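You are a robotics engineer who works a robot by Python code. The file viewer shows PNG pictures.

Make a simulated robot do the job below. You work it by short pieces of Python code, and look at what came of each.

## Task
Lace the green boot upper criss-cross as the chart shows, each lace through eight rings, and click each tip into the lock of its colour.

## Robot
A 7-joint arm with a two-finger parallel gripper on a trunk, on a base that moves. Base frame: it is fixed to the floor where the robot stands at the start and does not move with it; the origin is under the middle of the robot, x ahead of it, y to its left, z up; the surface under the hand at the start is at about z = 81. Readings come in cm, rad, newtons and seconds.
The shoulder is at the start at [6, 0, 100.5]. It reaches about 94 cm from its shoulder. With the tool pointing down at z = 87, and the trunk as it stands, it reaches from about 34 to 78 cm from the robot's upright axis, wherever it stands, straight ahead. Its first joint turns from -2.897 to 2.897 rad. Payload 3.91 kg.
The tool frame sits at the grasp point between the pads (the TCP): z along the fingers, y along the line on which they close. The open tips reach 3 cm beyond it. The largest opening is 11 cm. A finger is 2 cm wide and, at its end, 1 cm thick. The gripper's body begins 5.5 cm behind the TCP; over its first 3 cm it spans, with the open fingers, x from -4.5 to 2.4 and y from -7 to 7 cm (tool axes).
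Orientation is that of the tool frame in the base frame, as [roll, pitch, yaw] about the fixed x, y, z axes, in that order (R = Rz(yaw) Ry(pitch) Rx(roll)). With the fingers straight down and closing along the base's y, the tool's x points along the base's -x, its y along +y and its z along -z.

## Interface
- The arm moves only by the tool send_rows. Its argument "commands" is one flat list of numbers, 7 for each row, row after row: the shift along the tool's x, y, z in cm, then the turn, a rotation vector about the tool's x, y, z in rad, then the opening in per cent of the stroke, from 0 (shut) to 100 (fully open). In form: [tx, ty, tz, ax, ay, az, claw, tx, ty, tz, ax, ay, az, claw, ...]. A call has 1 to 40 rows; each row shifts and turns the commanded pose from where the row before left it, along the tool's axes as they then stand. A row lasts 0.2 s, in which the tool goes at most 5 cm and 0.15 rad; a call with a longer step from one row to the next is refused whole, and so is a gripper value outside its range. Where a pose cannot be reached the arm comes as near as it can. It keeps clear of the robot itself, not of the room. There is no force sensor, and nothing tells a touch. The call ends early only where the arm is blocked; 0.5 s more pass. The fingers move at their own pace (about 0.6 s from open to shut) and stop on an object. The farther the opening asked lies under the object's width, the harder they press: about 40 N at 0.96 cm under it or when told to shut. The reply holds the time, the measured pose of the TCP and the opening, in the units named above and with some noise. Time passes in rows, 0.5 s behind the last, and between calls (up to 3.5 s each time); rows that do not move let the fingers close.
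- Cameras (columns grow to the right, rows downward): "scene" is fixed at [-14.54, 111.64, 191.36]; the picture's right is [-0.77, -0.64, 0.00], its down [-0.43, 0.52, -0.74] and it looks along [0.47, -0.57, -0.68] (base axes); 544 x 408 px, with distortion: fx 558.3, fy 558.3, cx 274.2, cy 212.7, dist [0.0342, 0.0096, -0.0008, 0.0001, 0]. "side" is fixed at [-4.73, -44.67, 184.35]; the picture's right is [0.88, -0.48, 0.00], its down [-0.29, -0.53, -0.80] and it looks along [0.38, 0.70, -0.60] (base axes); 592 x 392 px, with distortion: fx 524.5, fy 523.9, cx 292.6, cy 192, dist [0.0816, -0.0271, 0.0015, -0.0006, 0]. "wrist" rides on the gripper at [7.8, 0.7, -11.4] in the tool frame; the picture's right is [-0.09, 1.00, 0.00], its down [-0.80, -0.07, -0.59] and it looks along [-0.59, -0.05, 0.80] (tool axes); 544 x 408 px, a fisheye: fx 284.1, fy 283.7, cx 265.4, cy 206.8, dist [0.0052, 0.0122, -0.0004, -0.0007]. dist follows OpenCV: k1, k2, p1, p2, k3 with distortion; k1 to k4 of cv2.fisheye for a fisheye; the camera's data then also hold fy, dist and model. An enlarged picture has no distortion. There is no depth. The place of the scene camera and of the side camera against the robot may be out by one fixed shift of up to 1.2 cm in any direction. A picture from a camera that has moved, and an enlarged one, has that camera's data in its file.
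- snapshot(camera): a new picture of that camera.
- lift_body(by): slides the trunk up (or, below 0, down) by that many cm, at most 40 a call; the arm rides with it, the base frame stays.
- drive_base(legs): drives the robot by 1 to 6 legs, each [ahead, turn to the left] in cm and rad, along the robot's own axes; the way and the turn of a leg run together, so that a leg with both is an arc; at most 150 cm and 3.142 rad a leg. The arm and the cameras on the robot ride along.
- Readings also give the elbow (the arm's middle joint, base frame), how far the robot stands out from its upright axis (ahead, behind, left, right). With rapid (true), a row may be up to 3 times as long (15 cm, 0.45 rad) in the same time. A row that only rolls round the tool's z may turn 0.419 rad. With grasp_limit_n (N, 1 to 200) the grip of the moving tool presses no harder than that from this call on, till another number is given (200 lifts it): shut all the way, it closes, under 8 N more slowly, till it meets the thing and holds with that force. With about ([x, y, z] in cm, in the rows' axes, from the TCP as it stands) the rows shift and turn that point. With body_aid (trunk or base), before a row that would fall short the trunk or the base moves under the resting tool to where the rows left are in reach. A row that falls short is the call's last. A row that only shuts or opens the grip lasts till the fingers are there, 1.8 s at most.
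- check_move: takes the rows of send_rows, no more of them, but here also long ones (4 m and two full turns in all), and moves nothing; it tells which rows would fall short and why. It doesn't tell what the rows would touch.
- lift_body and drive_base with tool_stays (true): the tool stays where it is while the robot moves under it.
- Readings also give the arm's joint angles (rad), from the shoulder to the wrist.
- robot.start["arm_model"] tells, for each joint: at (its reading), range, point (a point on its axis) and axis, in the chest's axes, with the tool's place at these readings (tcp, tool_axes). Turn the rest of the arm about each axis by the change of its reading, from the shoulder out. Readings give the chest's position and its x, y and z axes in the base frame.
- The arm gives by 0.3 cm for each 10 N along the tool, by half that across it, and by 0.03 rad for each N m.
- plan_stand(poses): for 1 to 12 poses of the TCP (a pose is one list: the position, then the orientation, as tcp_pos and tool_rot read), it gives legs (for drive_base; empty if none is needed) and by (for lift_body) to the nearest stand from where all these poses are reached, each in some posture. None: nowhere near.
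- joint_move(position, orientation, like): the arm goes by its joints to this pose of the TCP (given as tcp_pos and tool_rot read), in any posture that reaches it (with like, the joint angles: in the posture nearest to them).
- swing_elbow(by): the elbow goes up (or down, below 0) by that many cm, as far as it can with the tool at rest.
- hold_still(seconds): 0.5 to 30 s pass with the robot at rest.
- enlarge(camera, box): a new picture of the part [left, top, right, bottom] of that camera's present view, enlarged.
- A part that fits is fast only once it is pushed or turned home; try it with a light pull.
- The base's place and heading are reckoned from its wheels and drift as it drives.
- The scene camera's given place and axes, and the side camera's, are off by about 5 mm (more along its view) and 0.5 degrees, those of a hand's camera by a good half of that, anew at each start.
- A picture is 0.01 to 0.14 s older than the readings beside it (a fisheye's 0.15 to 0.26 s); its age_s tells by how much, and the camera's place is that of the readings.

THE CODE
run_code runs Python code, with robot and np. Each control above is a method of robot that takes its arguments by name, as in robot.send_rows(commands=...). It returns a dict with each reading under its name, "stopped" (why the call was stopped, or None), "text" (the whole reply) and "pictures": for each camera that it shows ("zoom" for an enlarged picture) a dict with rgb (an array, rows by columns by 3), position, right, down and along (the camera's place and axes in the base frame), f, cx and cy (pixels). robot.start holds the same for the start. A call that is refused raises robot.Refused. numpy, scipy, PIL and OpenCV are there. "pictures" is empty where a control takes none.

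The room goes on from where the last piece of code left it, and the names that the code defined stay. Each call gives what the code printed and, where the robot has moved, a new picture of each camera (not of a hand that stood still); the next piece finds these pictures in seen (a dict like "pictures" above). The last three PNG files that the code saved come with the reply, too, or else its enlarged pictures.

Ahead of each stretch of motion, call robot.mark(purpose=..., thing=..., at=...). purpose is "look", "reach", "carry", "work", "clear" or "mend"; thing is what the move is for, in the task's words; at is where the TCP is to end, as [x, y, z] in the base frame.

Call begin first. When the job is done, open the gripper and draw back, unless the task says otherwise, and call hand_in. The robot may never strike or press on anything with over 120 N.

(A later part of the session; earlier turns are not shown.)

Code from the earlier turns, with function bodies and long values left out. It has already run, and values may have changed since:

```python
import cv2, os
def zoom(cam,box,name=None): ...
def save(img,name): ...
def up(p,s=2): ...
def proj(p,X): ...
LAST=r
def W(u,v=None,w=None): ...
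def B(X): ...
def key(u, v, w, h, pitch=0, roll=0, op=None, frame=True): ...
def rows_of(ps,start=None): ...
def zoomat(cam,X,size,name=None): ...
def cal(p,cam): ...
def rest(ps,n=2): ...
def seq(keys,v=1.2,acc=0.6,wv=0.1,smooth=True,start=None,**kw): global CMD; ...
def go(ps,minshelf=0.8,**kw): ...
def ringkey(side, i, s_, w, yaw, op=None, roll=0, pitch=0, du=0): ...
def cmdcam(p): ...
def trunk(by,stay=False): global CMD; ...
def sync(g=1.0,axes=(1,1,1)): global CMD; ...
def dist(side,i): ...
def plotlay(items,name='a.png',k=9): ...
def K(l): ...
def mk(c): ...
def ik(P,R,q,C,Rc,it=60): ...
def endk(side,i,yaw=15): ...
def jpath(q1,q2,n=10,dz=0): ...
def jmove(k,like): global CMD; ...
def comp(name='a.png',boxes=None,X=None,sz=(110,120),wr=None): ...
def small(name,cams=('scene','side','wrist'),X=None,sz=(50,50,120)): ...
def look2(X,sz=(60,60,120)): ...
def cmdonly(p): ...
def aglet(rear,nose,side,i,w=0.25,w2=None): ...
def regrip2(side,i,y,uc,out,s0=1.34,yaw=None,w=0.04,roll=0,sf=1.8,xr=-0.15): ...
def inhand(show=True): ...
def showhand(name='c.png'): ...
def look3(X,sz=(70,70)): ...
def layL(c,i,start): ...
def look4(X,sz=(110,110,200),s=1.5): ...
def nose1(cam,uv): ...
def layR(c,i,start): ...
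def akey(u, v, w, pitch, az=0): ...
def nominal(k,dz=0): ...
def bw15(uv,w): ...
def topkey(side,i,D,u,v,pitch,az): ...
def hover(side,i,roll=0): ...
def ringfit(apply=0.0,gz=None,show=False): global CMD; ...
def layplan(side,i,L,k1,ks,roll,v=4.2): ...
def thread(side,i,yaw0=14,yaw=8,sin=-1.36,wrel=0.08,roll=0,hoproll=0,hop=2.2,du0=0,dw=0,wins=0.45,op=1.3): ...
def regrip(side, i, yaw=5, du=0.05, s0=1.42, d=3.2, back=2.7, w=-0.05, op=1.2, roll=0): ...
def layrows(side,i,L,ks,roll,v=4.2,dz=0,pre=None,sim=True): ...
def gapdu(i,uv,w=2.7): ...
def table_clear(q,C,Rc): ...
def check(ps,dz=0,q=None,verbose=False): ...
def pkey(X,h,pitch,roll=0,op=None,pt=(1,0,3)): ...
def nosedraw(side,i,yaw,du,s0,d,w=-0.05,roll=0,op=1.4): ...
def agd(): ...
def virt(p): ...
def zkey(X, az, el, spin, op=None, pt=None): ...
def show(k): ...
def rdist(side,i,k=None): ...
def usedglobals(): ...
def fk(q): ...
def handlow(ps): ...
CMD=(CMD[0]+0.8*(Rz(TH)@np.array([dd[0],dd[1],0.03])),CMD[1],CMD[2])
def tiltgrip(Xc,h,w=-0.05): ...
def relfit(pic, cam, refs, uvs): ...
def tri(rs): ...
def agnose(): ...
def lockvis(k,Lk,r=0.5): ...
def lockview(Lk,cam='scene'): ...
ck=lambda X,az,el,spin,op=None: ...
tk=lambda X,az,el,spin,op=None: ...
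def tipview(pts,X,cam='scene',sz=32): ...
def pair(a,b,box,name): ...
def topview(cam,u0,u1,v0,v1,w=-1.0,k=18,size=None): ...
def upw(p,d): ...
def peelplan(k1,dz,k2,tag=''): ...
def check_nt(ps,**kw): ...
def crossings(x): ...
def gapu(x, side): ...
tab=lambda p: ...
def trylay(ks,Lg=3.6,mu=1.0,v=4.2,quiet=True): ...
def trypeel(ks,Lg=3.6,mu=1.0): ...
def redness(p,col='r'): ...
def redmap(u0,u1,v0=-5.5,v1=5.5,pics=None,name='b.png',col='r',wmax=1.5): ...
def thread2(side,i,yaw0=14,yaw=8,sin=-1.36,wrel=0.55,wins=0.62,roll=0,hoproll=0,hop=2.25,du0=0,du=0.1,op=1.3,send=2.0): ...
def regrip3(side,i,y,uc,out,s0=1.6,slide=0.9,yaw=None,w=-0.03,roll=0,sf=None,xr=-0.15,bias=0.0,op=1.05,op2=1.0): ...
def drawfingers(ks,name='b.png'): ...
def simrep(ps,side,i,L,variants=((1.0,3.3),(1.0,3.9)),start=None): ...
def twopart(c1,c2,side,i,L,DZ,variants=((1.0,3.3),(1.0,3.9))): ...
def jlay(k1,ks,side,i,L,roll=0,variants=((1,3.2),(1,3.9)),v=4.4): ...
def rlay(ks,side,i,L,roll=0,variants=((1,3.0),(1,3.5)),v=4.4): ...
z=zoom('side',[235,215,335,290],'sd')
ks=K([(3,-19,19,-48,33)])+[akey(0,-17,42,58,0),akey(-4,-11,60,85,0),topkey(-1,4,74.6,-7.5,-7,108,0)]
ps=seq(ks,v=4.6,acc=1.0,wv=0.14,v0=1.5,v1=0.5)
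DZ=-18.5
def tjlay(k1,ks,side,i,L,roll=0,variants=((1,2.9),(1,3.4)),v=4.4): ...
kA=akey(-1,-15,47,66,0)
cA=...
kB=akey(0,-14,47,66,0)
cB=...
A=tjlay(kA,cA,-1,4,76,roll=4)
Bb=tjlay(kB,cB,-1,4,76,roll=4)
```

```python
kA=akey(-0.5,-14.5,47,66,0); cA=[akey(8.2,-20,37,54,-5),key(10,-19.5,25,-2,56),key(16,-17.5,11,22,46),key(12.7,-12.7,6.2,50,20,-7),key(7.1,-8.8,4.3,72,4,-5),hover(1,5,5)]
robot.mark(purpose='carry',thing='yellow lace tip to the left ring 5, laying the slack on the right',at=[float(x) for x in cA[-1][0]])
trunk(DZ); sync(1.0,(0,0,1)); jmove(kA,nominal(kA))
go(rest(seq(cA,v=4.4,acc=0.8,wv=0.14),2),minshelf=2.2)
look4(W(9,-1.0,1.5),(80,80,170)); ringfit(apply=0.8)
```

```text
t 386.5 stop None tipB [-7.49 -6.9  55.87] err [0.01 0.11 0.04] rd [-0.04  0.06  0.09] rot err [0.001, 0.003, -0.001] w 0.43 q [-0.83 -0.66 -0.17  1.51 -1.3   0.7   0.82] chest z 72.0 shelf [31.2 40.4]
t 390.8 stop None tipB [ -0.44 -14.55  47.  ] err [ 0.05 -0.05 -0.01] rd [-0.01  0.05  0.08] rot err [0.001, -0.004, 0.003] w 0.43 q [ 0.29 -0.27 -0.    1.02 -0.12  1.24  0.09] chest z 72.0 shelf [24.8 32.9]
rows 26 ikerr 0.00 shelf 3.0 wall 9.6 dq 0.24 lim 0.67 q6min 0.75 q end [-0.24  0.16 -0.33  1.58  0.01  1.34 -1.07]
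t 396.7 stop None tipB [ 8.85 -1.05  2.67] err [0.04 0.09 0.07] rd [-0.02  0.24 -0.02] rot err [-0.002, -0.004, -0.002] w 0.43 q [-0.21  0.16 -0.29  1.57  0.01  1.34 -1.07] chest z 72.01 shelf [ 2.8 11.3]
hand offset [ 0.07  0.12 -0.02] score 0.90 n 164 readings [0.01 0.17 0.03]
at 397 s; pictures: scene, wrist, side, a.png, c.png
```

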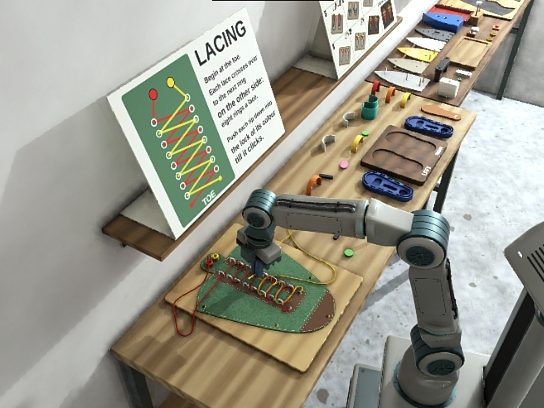

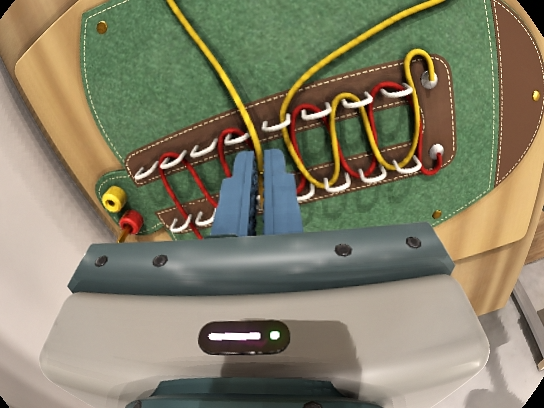

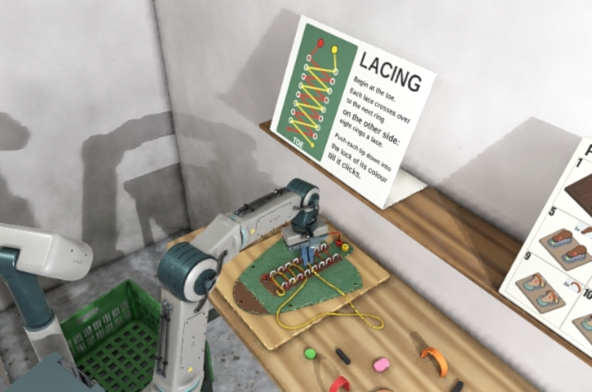

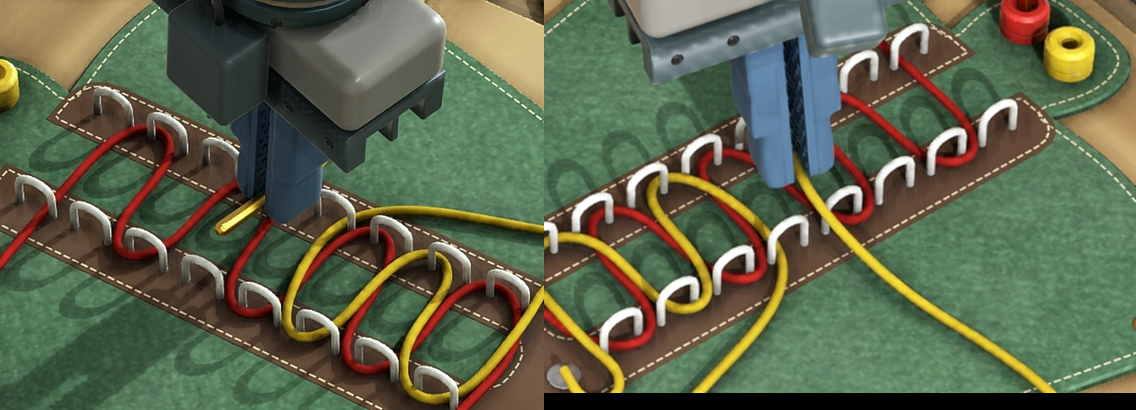

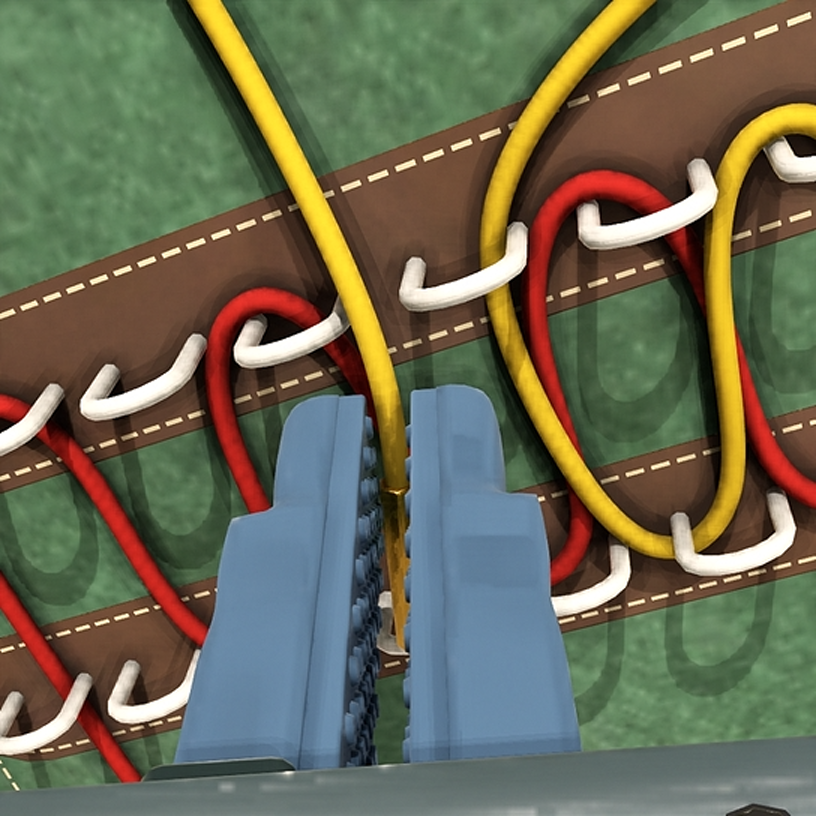

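```python
du0=gapdu(5,(358,315),w=2.5); nose1('scene',(218,231))
ps=thread2(1,5,yaw0=14,yaw=7,sin=-1.38,wrel=0.58,wins=0.66,du=0.1,du0=du0,send=1.6,roll=2,hoproll=5)
robot.mark(purpose='work',thing='yellow lace tip through the left ring 5',at=[float(x) for x in ringkey(1,5,-1.35,0.56,7,du=0.1)[0]])
go(ps,minshelf=1.5)
look4(W(10,2.2,0.5),(70,70,160),s=2)
```

```text
lace at [ 8.6  -3.01  2.5 ] du0 -0.15
tool [-3.    0.    2.89] boot [9.68 1.83 2.71]
rows 15 ikerr 0.00 shelf 2.1 wall 10.4 dq 0.05 lim 0.66 q6min 1.33 q end [-0.24  0.23 -0.23  1.49  0.02  1.35 -1.19]
t 400.0 stop None tipB [10.22  4.19  2.24] err [ 0.02  0.   -0.05] rd [ 0.13 -0.   -0.01] rot err [-0.0, 0.001, 0.001] w 1.28 q [-0.24  0.23 -0.23  1.49  0.02  1.35 -1.19] chest z 72.01 shelf [ 2.1 10.7]
at 400 s; pictures: scene, wrist, side, a.png, c.png
```

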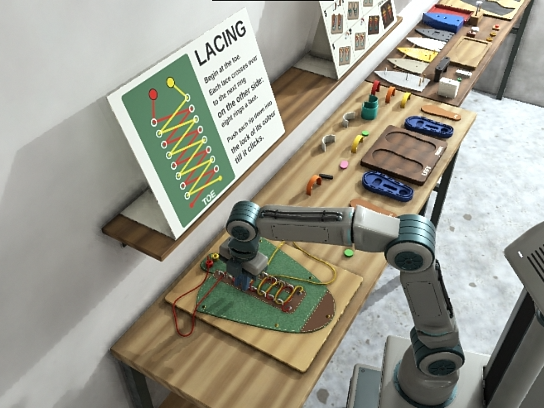

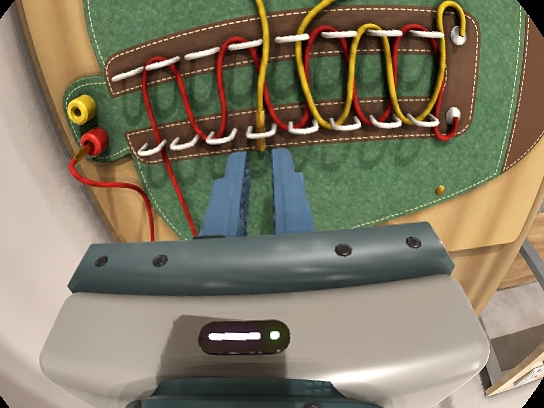

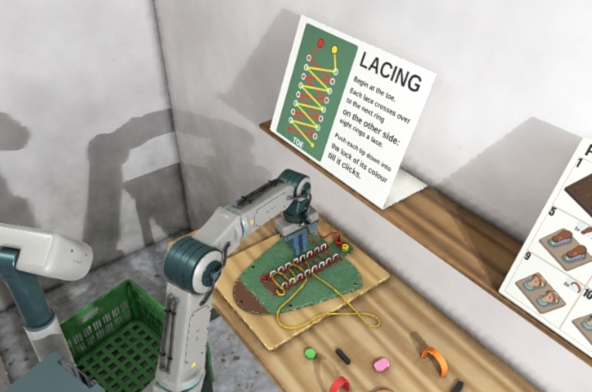

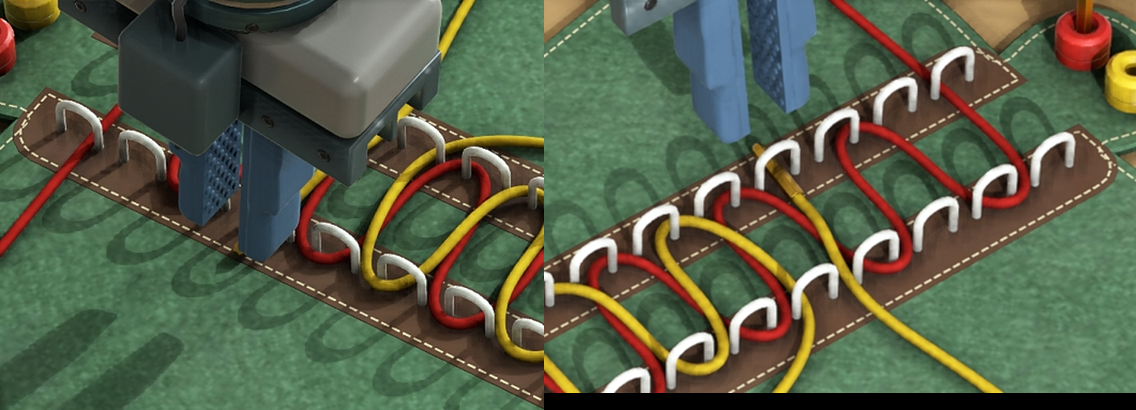

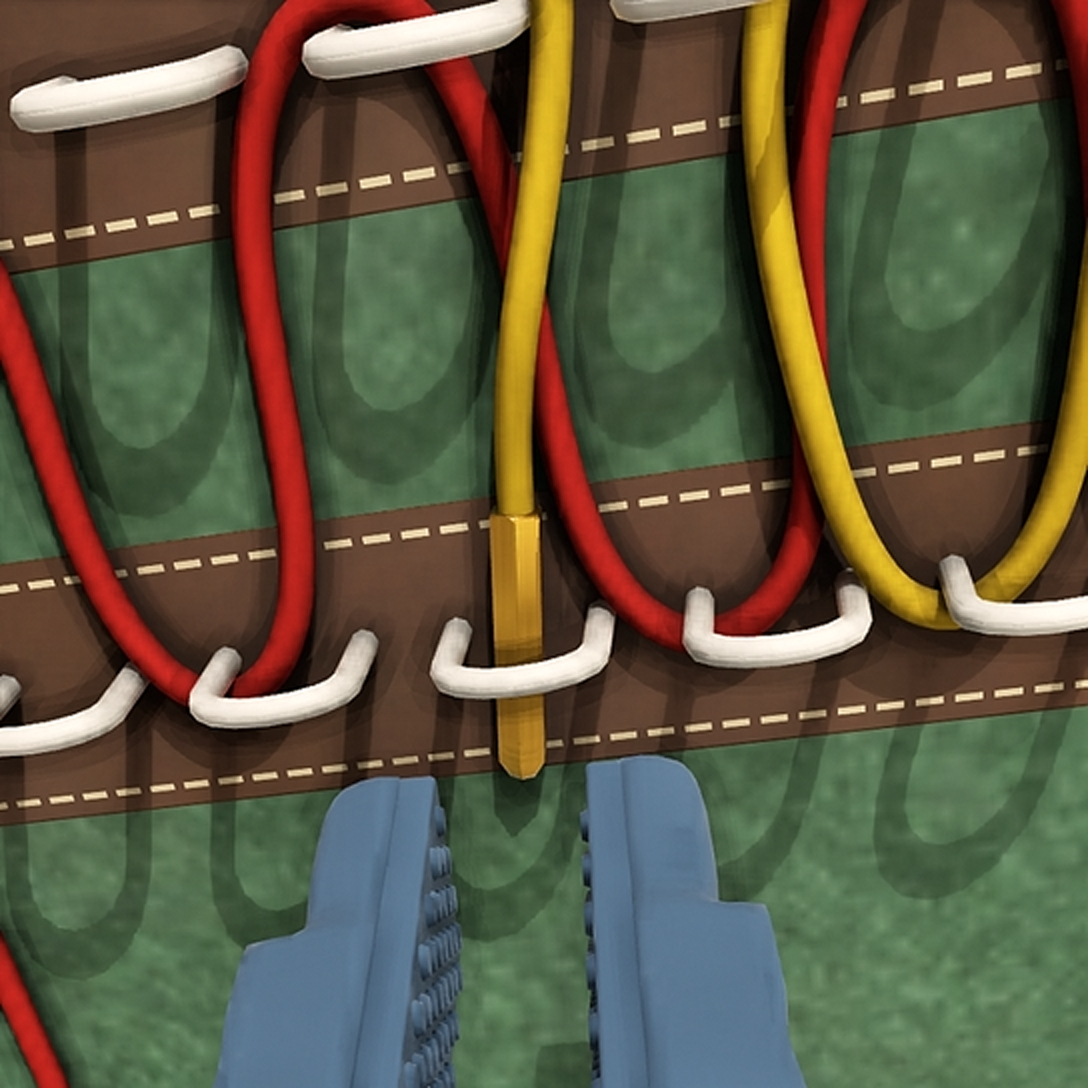

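```python
ringfit(apply=0.8); y,uc,out=aglet((515,515),(522,777),1,5)
ps=regrip3(1,5,y,uc,out,s0=1.42,slide=0,sf=1.8,xr=-0.38,op=1.1,yaw=min(y,4),w=-0.07,roll=1)
assert out>1.15
robot.mark(purpose='work',thing='yellow lace tip: draw it out of the left ring 5',at=[float(x) for x in ps[-1][0]])
go(ps,minshelf=1.5); showhand()
z=zoom('side',[260,255,400,350],'sd'); save(up(z),'a.png')
```

```text
hand offset [-0.06 -0.01 -0.1 ] score 0.96 n 280 readings [ 0.08 -0.   -0.03]
rear [9.91 1.47 0.25] nose [10.3   4.22  0.25] len 2.78 yaw 8.1 du 0.09 out 1.63
rows 19 ikerr 0.00 shelf 2.3 wall 9.7 dq 0.02 lim 0.60 q6min 1.37 q end [-0.21  0.29 -0.22  1.47  0.06  1.39 -1.21]
t 405.3 stop None tipB [10.3   4.33  0.17] err [ 0.04 -0.07  0.24] rd [-0.08 -0.01  0.21] rot err [0.001, -0.001, 0.002] w 0.42 q [-0.2   0.29 -0.21  1.47  0.06  1.39 -1.21] chest z 72.01 shelf [3.2 9.9]
at 405 s; pictures: scene, wrist, side, c.png, a.png
```

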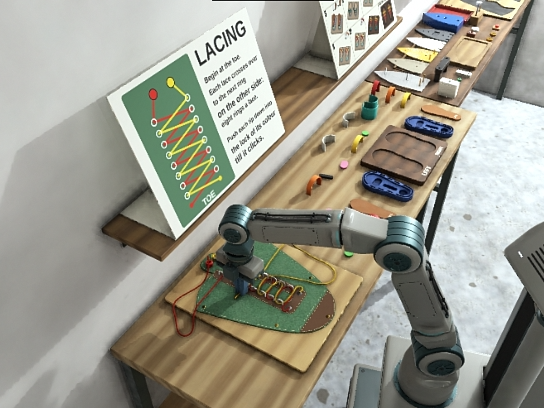

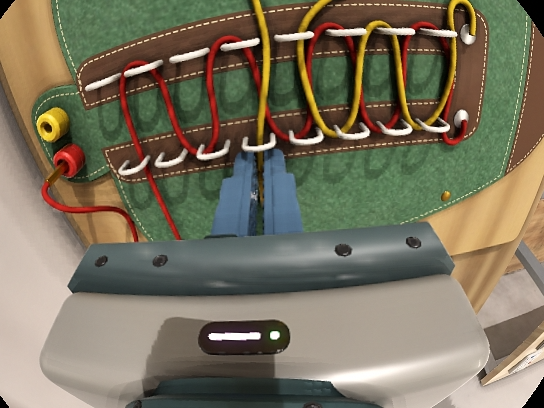

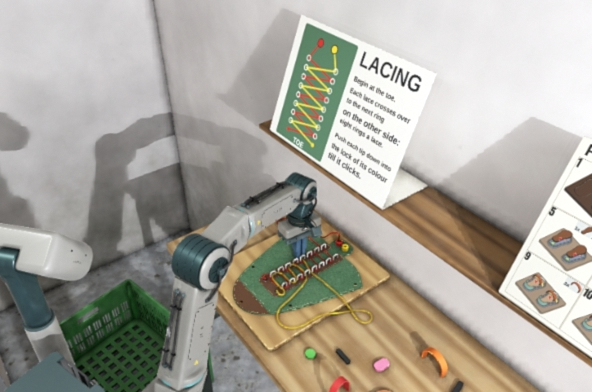

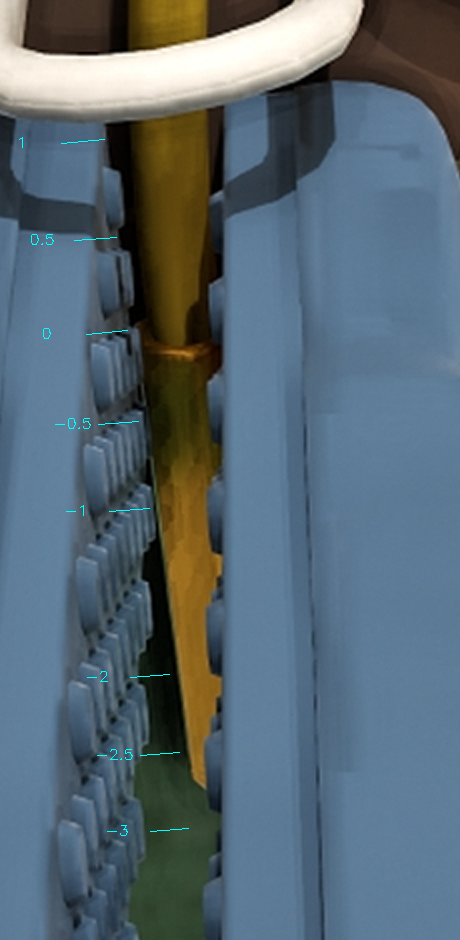

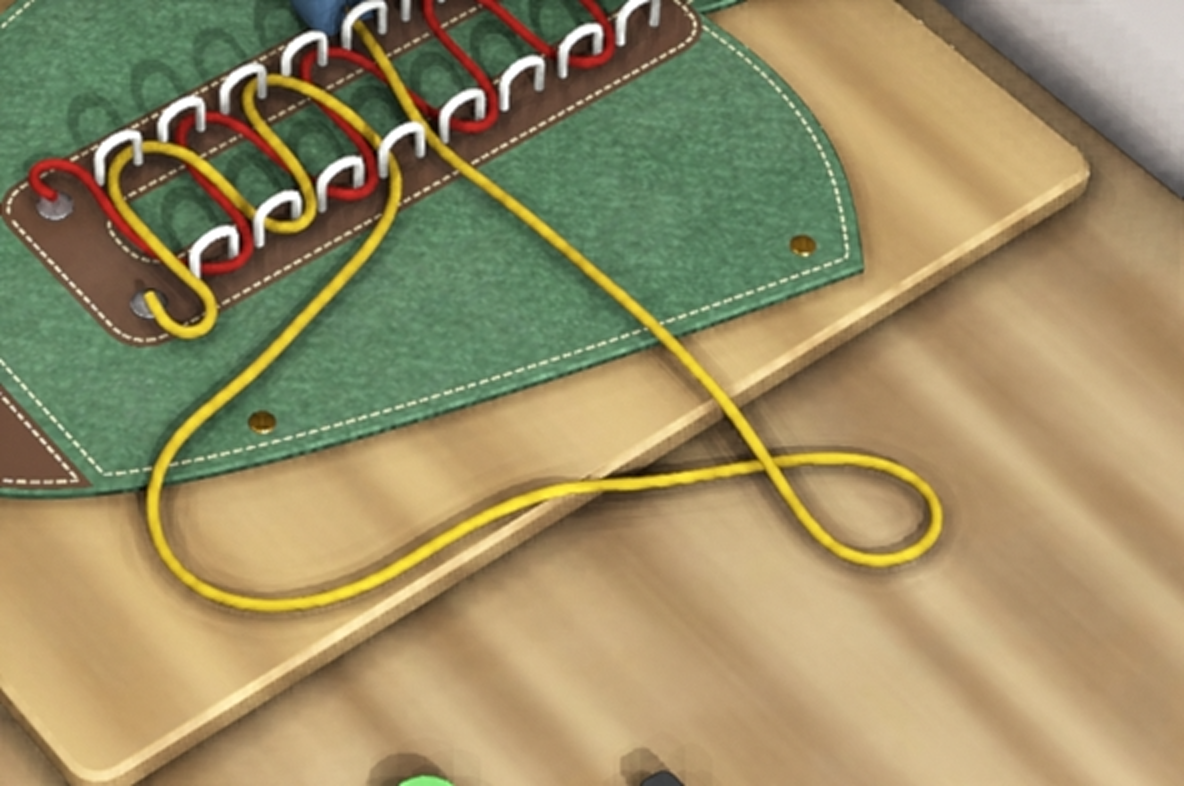

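```python
ks=K([(10.3,8,1.1,85,5,-3),(8.5,14.5,5.5,80,17,-4),(5,21,15,68,31)])
ktop=topkey(1,5,67.6,-6,15,104,33)
ps=seq(ks,v=4.6,acc=1.0,wv=0.14,v1=1.5)
robot.mark(purpose='work',thing='yellow lace: pull it through the left ring 5',at=[float(x) for x in ktop[0]])
go(ps,minshelf=2); print(dist(1,5))
z=zoom('side',[260,245,380,330],'sd'); save(up(z),'a.png')
```

```text
rows 8 ikerr 0.00 shelf 2.5 wall 10.0 dq 0.11 lim 0.64 q6min 1.24 q end [-0.35  0.12 -0.12  1.36  0.36  1.24 -0.71]
t 407.4 stop None tipB [ 5.04 20.78 15.15] err [ 0.05 -0.22  0.16] rd [-0.09 -0.09  0.15] rot err [-0.002, 0.003, 0.003] w 0.39 q [-0.33  0.12 -0.1   1.35  0.35  1.25 -0.7 ] chest z 72.0 shelf [ 2.5 16.1]
23.51747406514193
at 407 s; pictures: scene, wrist, side, a.png
```

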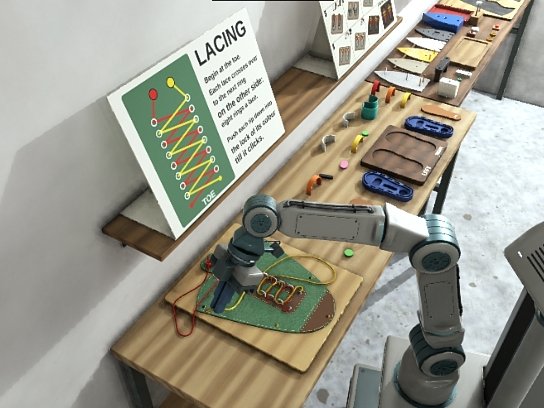

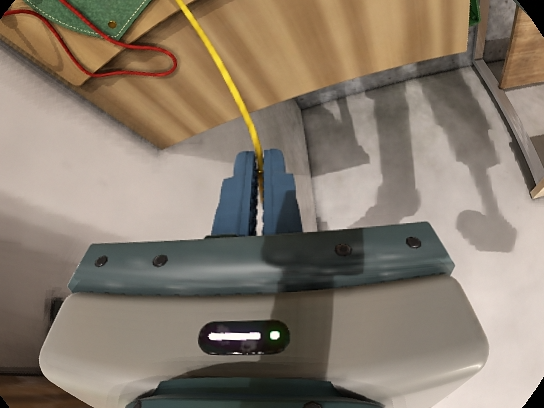

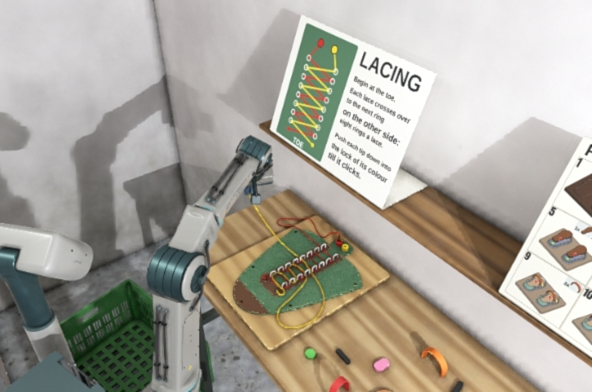

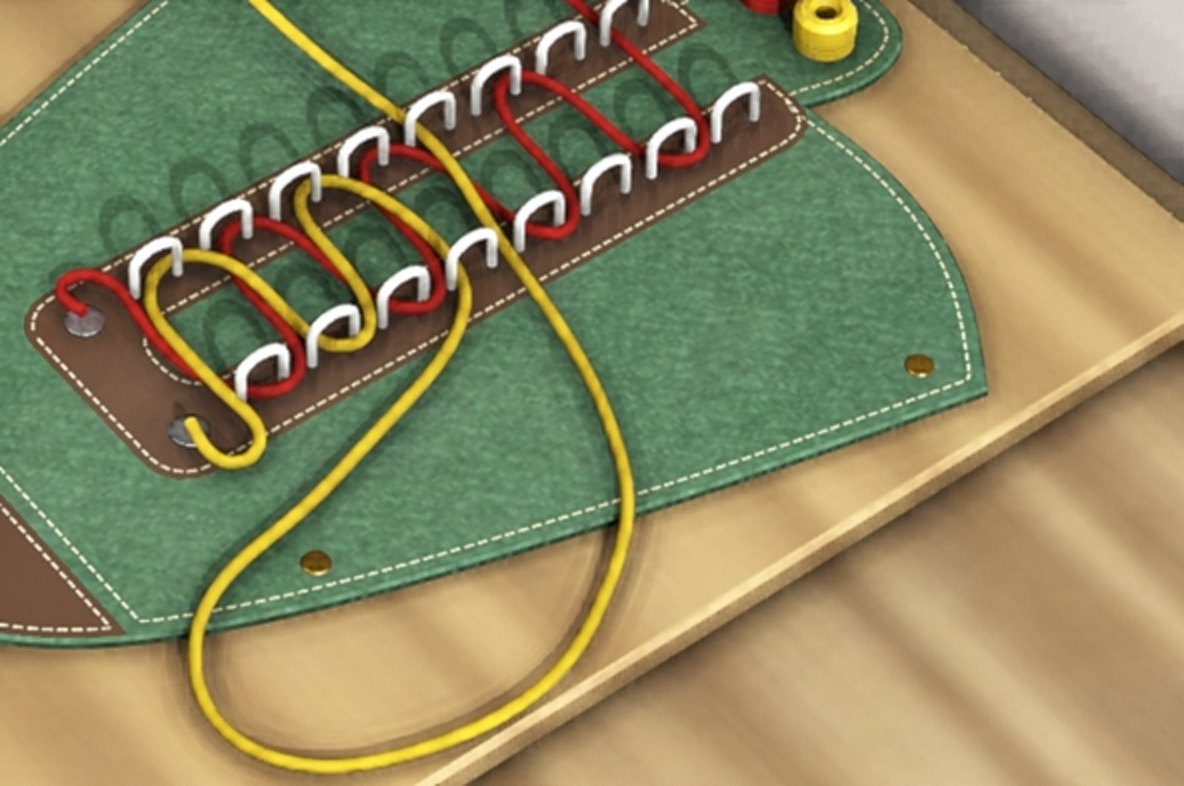

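```python
ks=[akey(0.5,23,29,48,38),akey(-3,20,48,72,36),ktop]
ps=seq(ks,v=4.6,acc=1.0,wv=0.14,v0=1.5,v1=0.5); res,q=check(ps); print(robot.check_move(commands=rows_of(ps))['text'][:300])
go(rest(ps,1),minshelf=2); print(dist(1,5),B(CMD[0]+3*CMD[1][:,2])); look3(W(7.5,0,0.5),(70,70))
```

```text
rows 15 ikerr 0.00 shelf 3.7 wall 17.1 dq 0.12 lim 0.61 q6min 0.76 q end [-0.39 -0.05 -0.09  0.64  0.37  0.76 -0.21]
every row is in reach
rows 16 ikerr 0.00 shelf 3.7 wall 17.1 dq 0.12 lim 0.61 q6min 0.76 q end [-0.39 -0.05 -0.09  0.64  0.37  0.76 -0.21]
t 411.1 stop None tipB [-6.03 15.02 65.92] err [-0.02  0.01  0.12] rd [-0.02 -0.01  0.15] rot err [-0.003, 0.002, 0.003] w 0.39 q [-0.35 -0.04 -0.07  0.62  0.38  0.78 -0.21] chest z 72.01 shelf [27.3 33.3]
67.5471064281299 [-6.  15.  65.8]
at 412 s; pictures: scene, wrist, side, a.png
```

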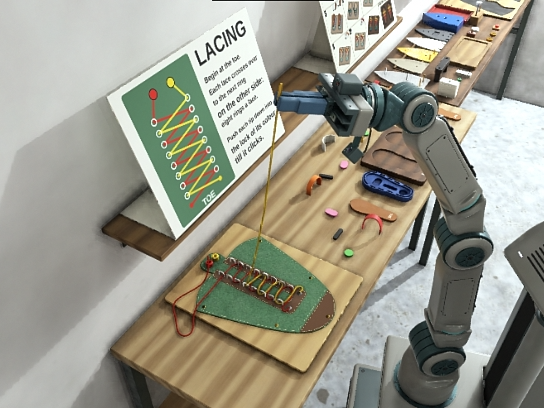

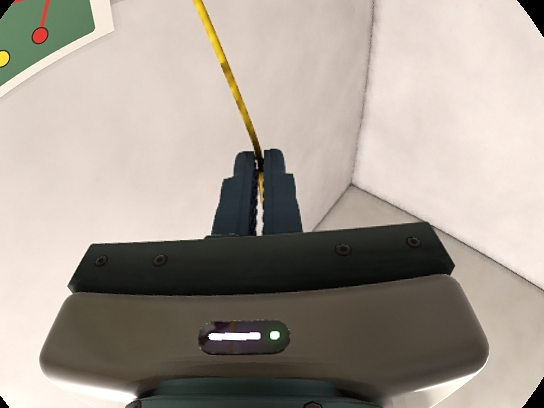

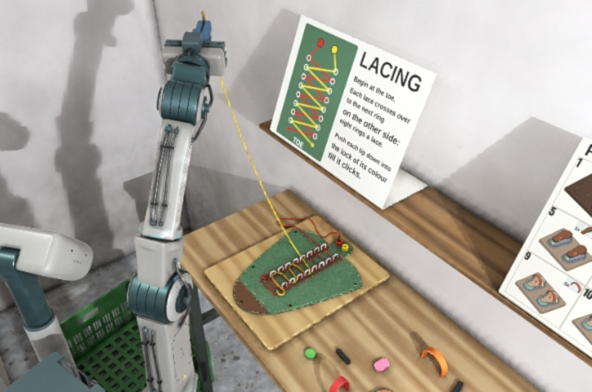

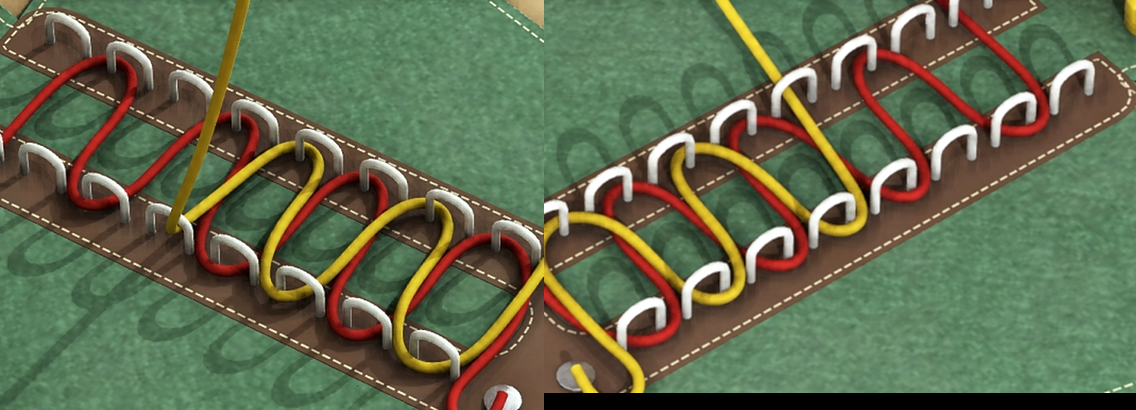

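```python
X=CMD[0]+CMD[1]@np.array([-1,0,2.8]); z=zoomat('scene',X,40,'sc'); c=cal(z,'scene'); im=up(z).copy(); save(im,'b.png'); showhand()
cA=[akey(-5,19,53,76,38),akey(3,26,42,58,42),akey(9.5,27.5,31,50,40),key(12.5,23,17,14,52),key(15.5,18,9,-15,38,6),key(12.5,13,5.7,-48,18,11),key(9.6,8.8,4.2,-72,4,12)]
cB=[akey(-3,20,53,76,38),akey(5,26,42,58,42),akey(9.7,27,31,50,40),key(12,22,17,14,52),key(14.5,17.5,9,-15,38,6),key(12,13,5.7,-48,18,11),key(9.6,8.8,4.2,-72,4,12)]
A=rlay(cA,1,5,69,roll=12,variants=((1,2.7),(1,3.3))); Bb=rlay(cB,1,5,69,roll=12,variants=((1,2.7),(1,3.3))); plotlay(A[1]+Bb[1],k=7)
```

```text
rows 32 ikerr 0.00 shelf 1.6 wall 10.1 dq 0.24 lim 0.48 q6min 0.78 q end [-0.31  0.16 -0.39  1.59  0.08  1.19  1.5 ]
   shelf [7.0, 3.8, 2.5, 1.6, 2.6, 5.5, 7.0, 6.7, 6.4, 6.5, 5.8, 5.2, 4.5, 3.9, 3.9, 4.1, 4.3, 4.1, 3.9, 3.7, 3.6, 3.6]
   cross 0 tw 0.20 gap [11.19  2.6   2.07] ext u -4..14 v -0..28
   cross 0 tw 0.20 gap [11.13  2.6   2.21] ext u -4..14 v -0..28
rows 31 ikerr 0.00 shelf 2.2 wall 10.1 dq 0.26 lim 0.33 q6min 0.79 q end [-0.31  0.16 -0.39  1.59  0.08  1.19  1.5 ]
   shelf [8.2, 5.1, 3.0, 2.2, 2.2, 5.1, 7.4, 7.6, 6.9, 6.8, 6.8, 6.0, 5.3, 4.5, 4.2, 4.3, 4.3, 4.1, 3.9, 3.7, 3.6, 3.6]
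   cross 0 tw 0.20 gap [11.18  2.6   2.06] ext u -2..15 v -0..28
   cross 0 tw 0.20 gap [11.14  2.6   2.21] ext u -2..15 v -0..28
at 413 s; pictures: b.png, c.png, a.png
```

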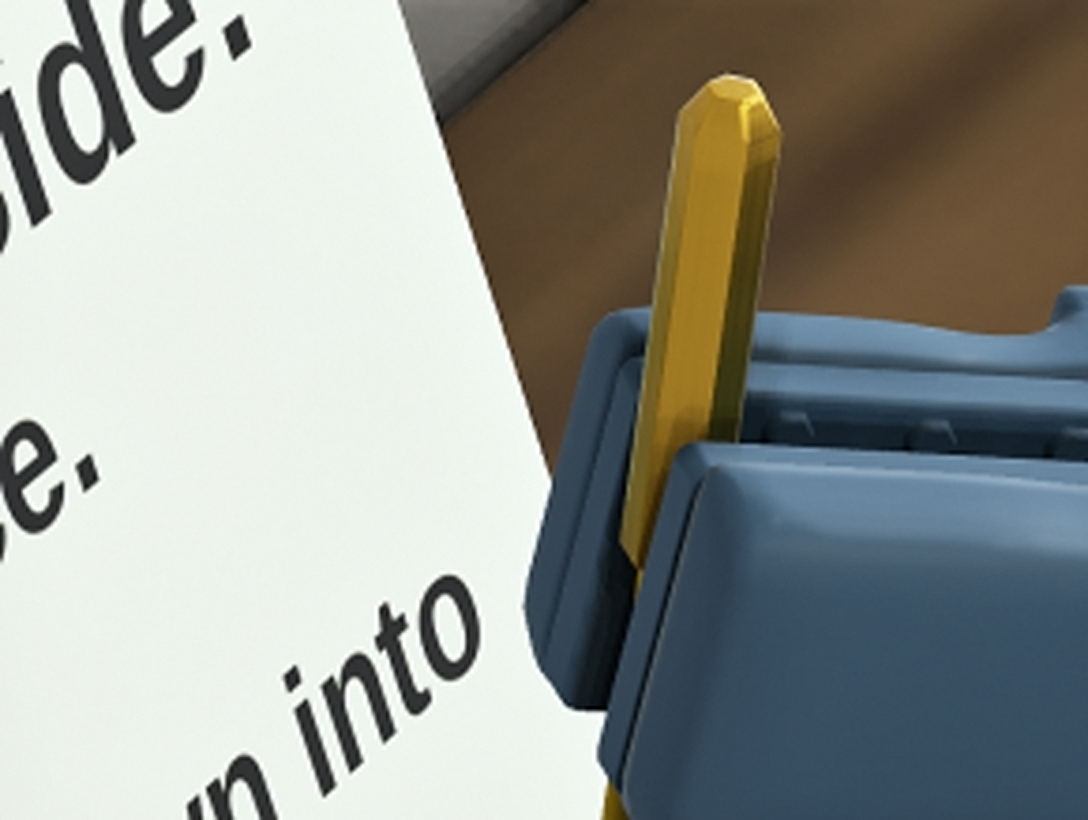

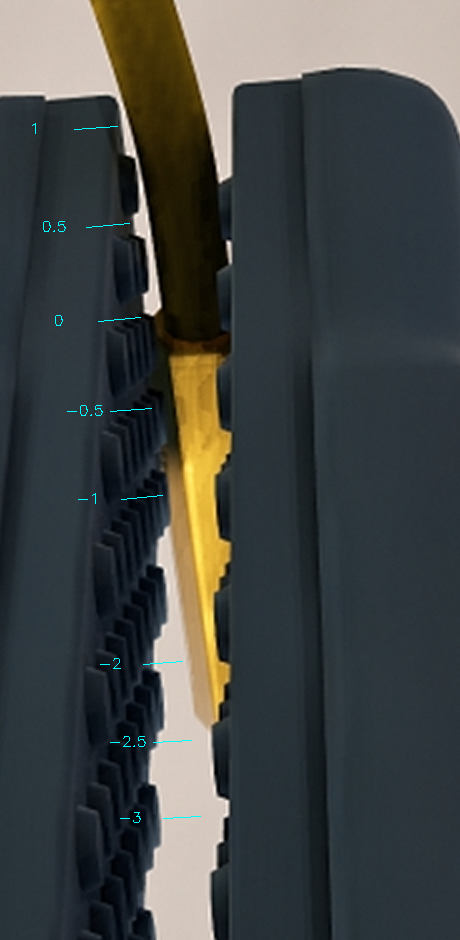

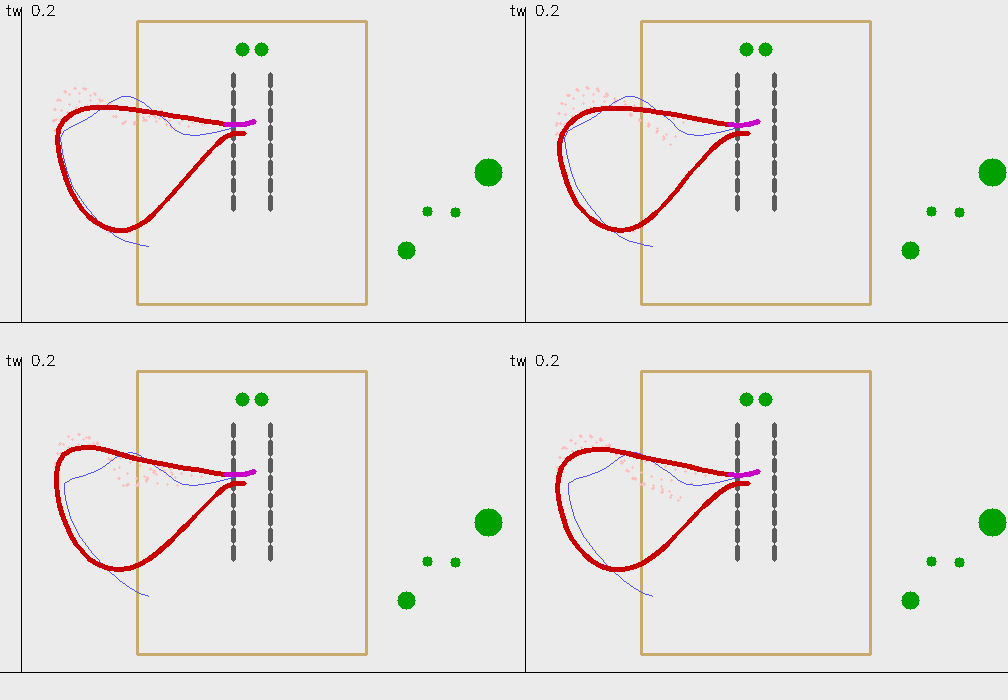

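```python
cB=[akey(-3,20,53,76,38),akey(4.5,26,42,58,42),akey(8.8,27,31,50,40),key(11.5,22,17,14,52),key(14.5,17.5,9,-15,38,6),key(12,13,5.7,-48,18,11),key(9.6,8.8,4.3,-72,4,12),ringkey(-1,6,-3.9,2.75,16,du=-0.1,roll=11)]
ps=seq(cB,v=4.4,acc=0.8,wv=0.14)
robot.mark(purpose='carry',thing='yellow lace tip to the right ring 6, laying the slack on the left',at=[float(x) for x in ps[-1][0]])
go(rest(ps,2),minshelf=2.2)
look4(W(11.5,1.0,1.5),(80,80,170)); ringfit(apply=0.8)
```

```text
rows 33 ikerr 0.00 shelf 2.7 wall 9.9 dq 0.26 lim 0.41 q6min 0.79 q end [-0.29  0.17 -0.37  1.57  0.08  1.22  1.5 ]
t 419.5 stop None tipB [11.31  0.97  2.84] err [ 0.03 -0.18  0.1 ] rd [ 0.01 -0.07  0.11] rot err [0.005, 0.001, 0.0] w 0.39 q [-0.35  0.18 -0.44  1.56  0.09  1.23  1.48] chest z 72.02 shelf [2.9 9.8]
hand offset [-0.02 -0.05  0.06] score 0.70 n 213 readings [ 0.02 -0.13  0.1 ]
at 420 s; pictures: scene, wrist, side, a.png, c.png
```

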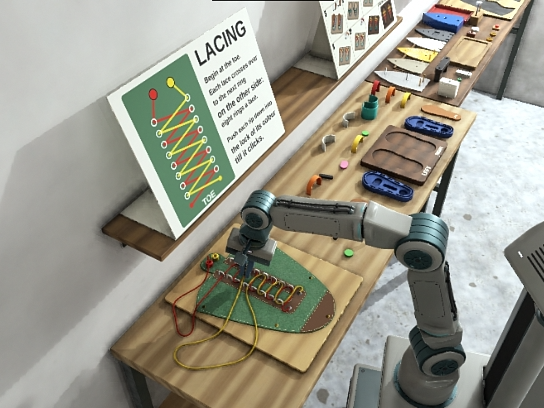

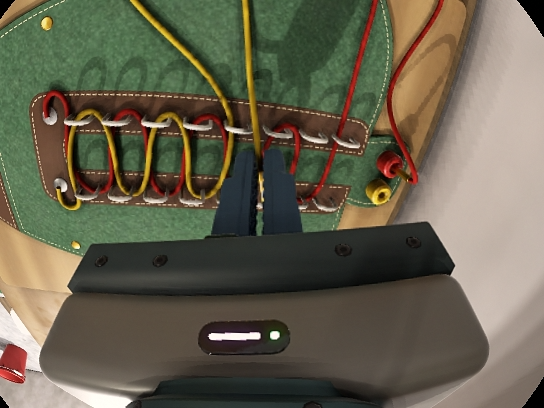

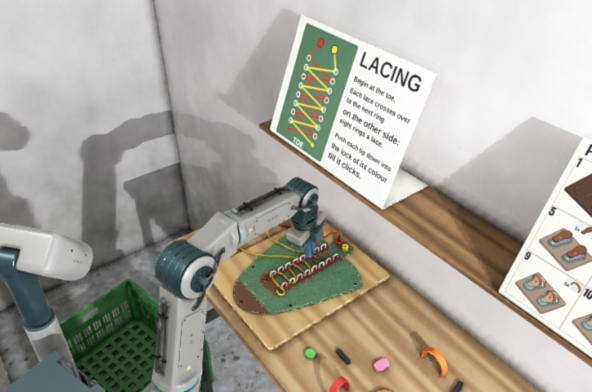

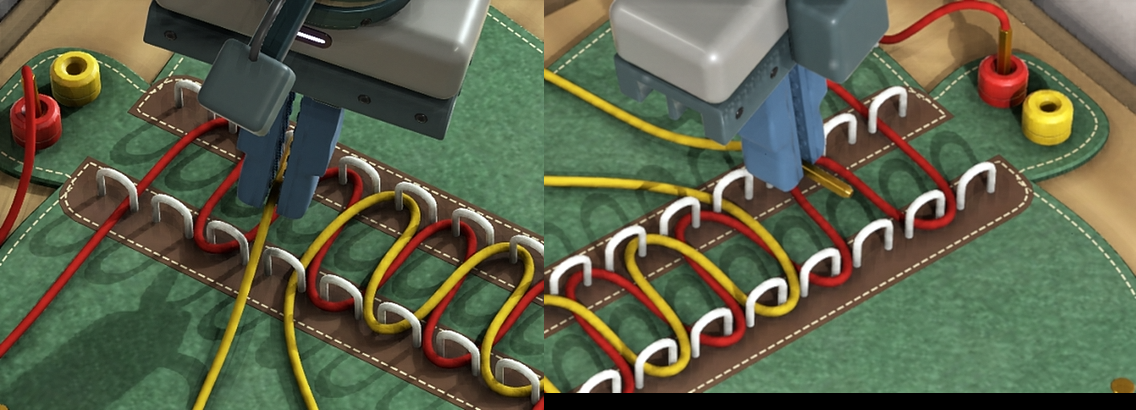

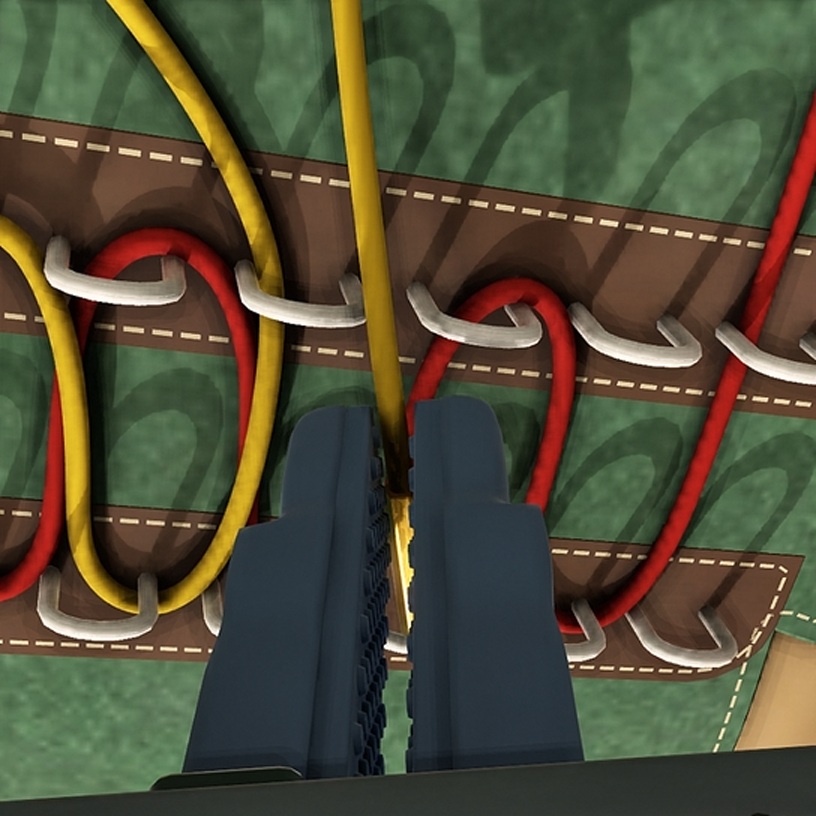

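```python
du0=gapdu(6,(377,310),w=2.6); nose1('side',(850,193))
X=CMD[0]+CMD[1]@np.array([-1.5,0,2.9]); z=zoomat('side',X,30,'sd'); c=cal(z,'side'); im=up(z).copy(); P,R=CMD[:2]
for pt_ in ((-2.85,0,2.85),(-2.85,0,3.15),(-1,0.22,3),(-1,-0.22,3),(-1,0,2.85)):
    u=proj(c,P+R@np.array(pt_))*2+.5; cv2.circle(im,(int(u[0]),int(u[1])),3,(0,255,255),-1)
save(im,'b.png')
```

```text
lace at [10.65  3.13  2.6 ] du0 0.29
tool [-2.84  0.    3.08] boot [12.08 -1.62  2.74]
at 420 s; pictures: b.png
```

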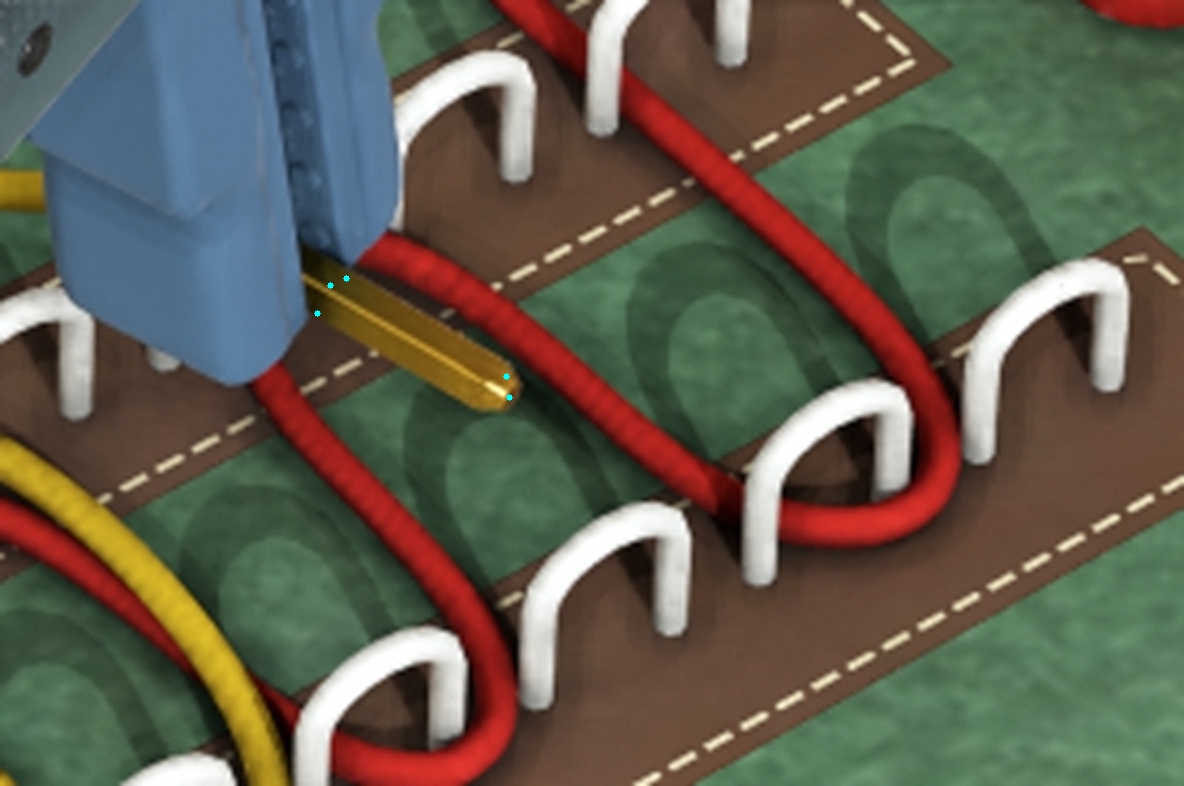

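```python
ps=thread2(-1,6,yaw0=13,yaw=7,sin=-1.38,wrel=0.65,wins=0.8,du=0.1,du0=0.2,send=1.6,roll=5,hoproll=11)
robot.mark(purpose='work',thing='yellow lace tip through the right ring 6',at=[float(x) for x in ringkey(-1,6,-1.35,0.65,7,du=0.1)[0]])
go(ps,minshelf=1.5)
look4(W(12.5,-2.2,0.5),(70,70,160),s=2)
```

```text
rows 16 ikerr 0.00 shelf 2.5 wall 8.4 dq 0.06 lim 0.70 q6min 1.21 q end [-0.3   0.19 -0.51  1.57  0.09  1.21  1.59]
t 423.0 stop None tipB [12.43 -4.12  2.45] err [-0.25  0.07 -0.  ] rd [ 0.08 -0.1  -0.05] rot err [0.001, 0.002, 0.001] w 1.32 q [-0.29  0.19 -0.5   1.57  0.09  1.22  1.59] chest z 72.02 shelf [2.7 9.2]
at 423 s; pictures: scene, wrist, side, a.png, c.png
```

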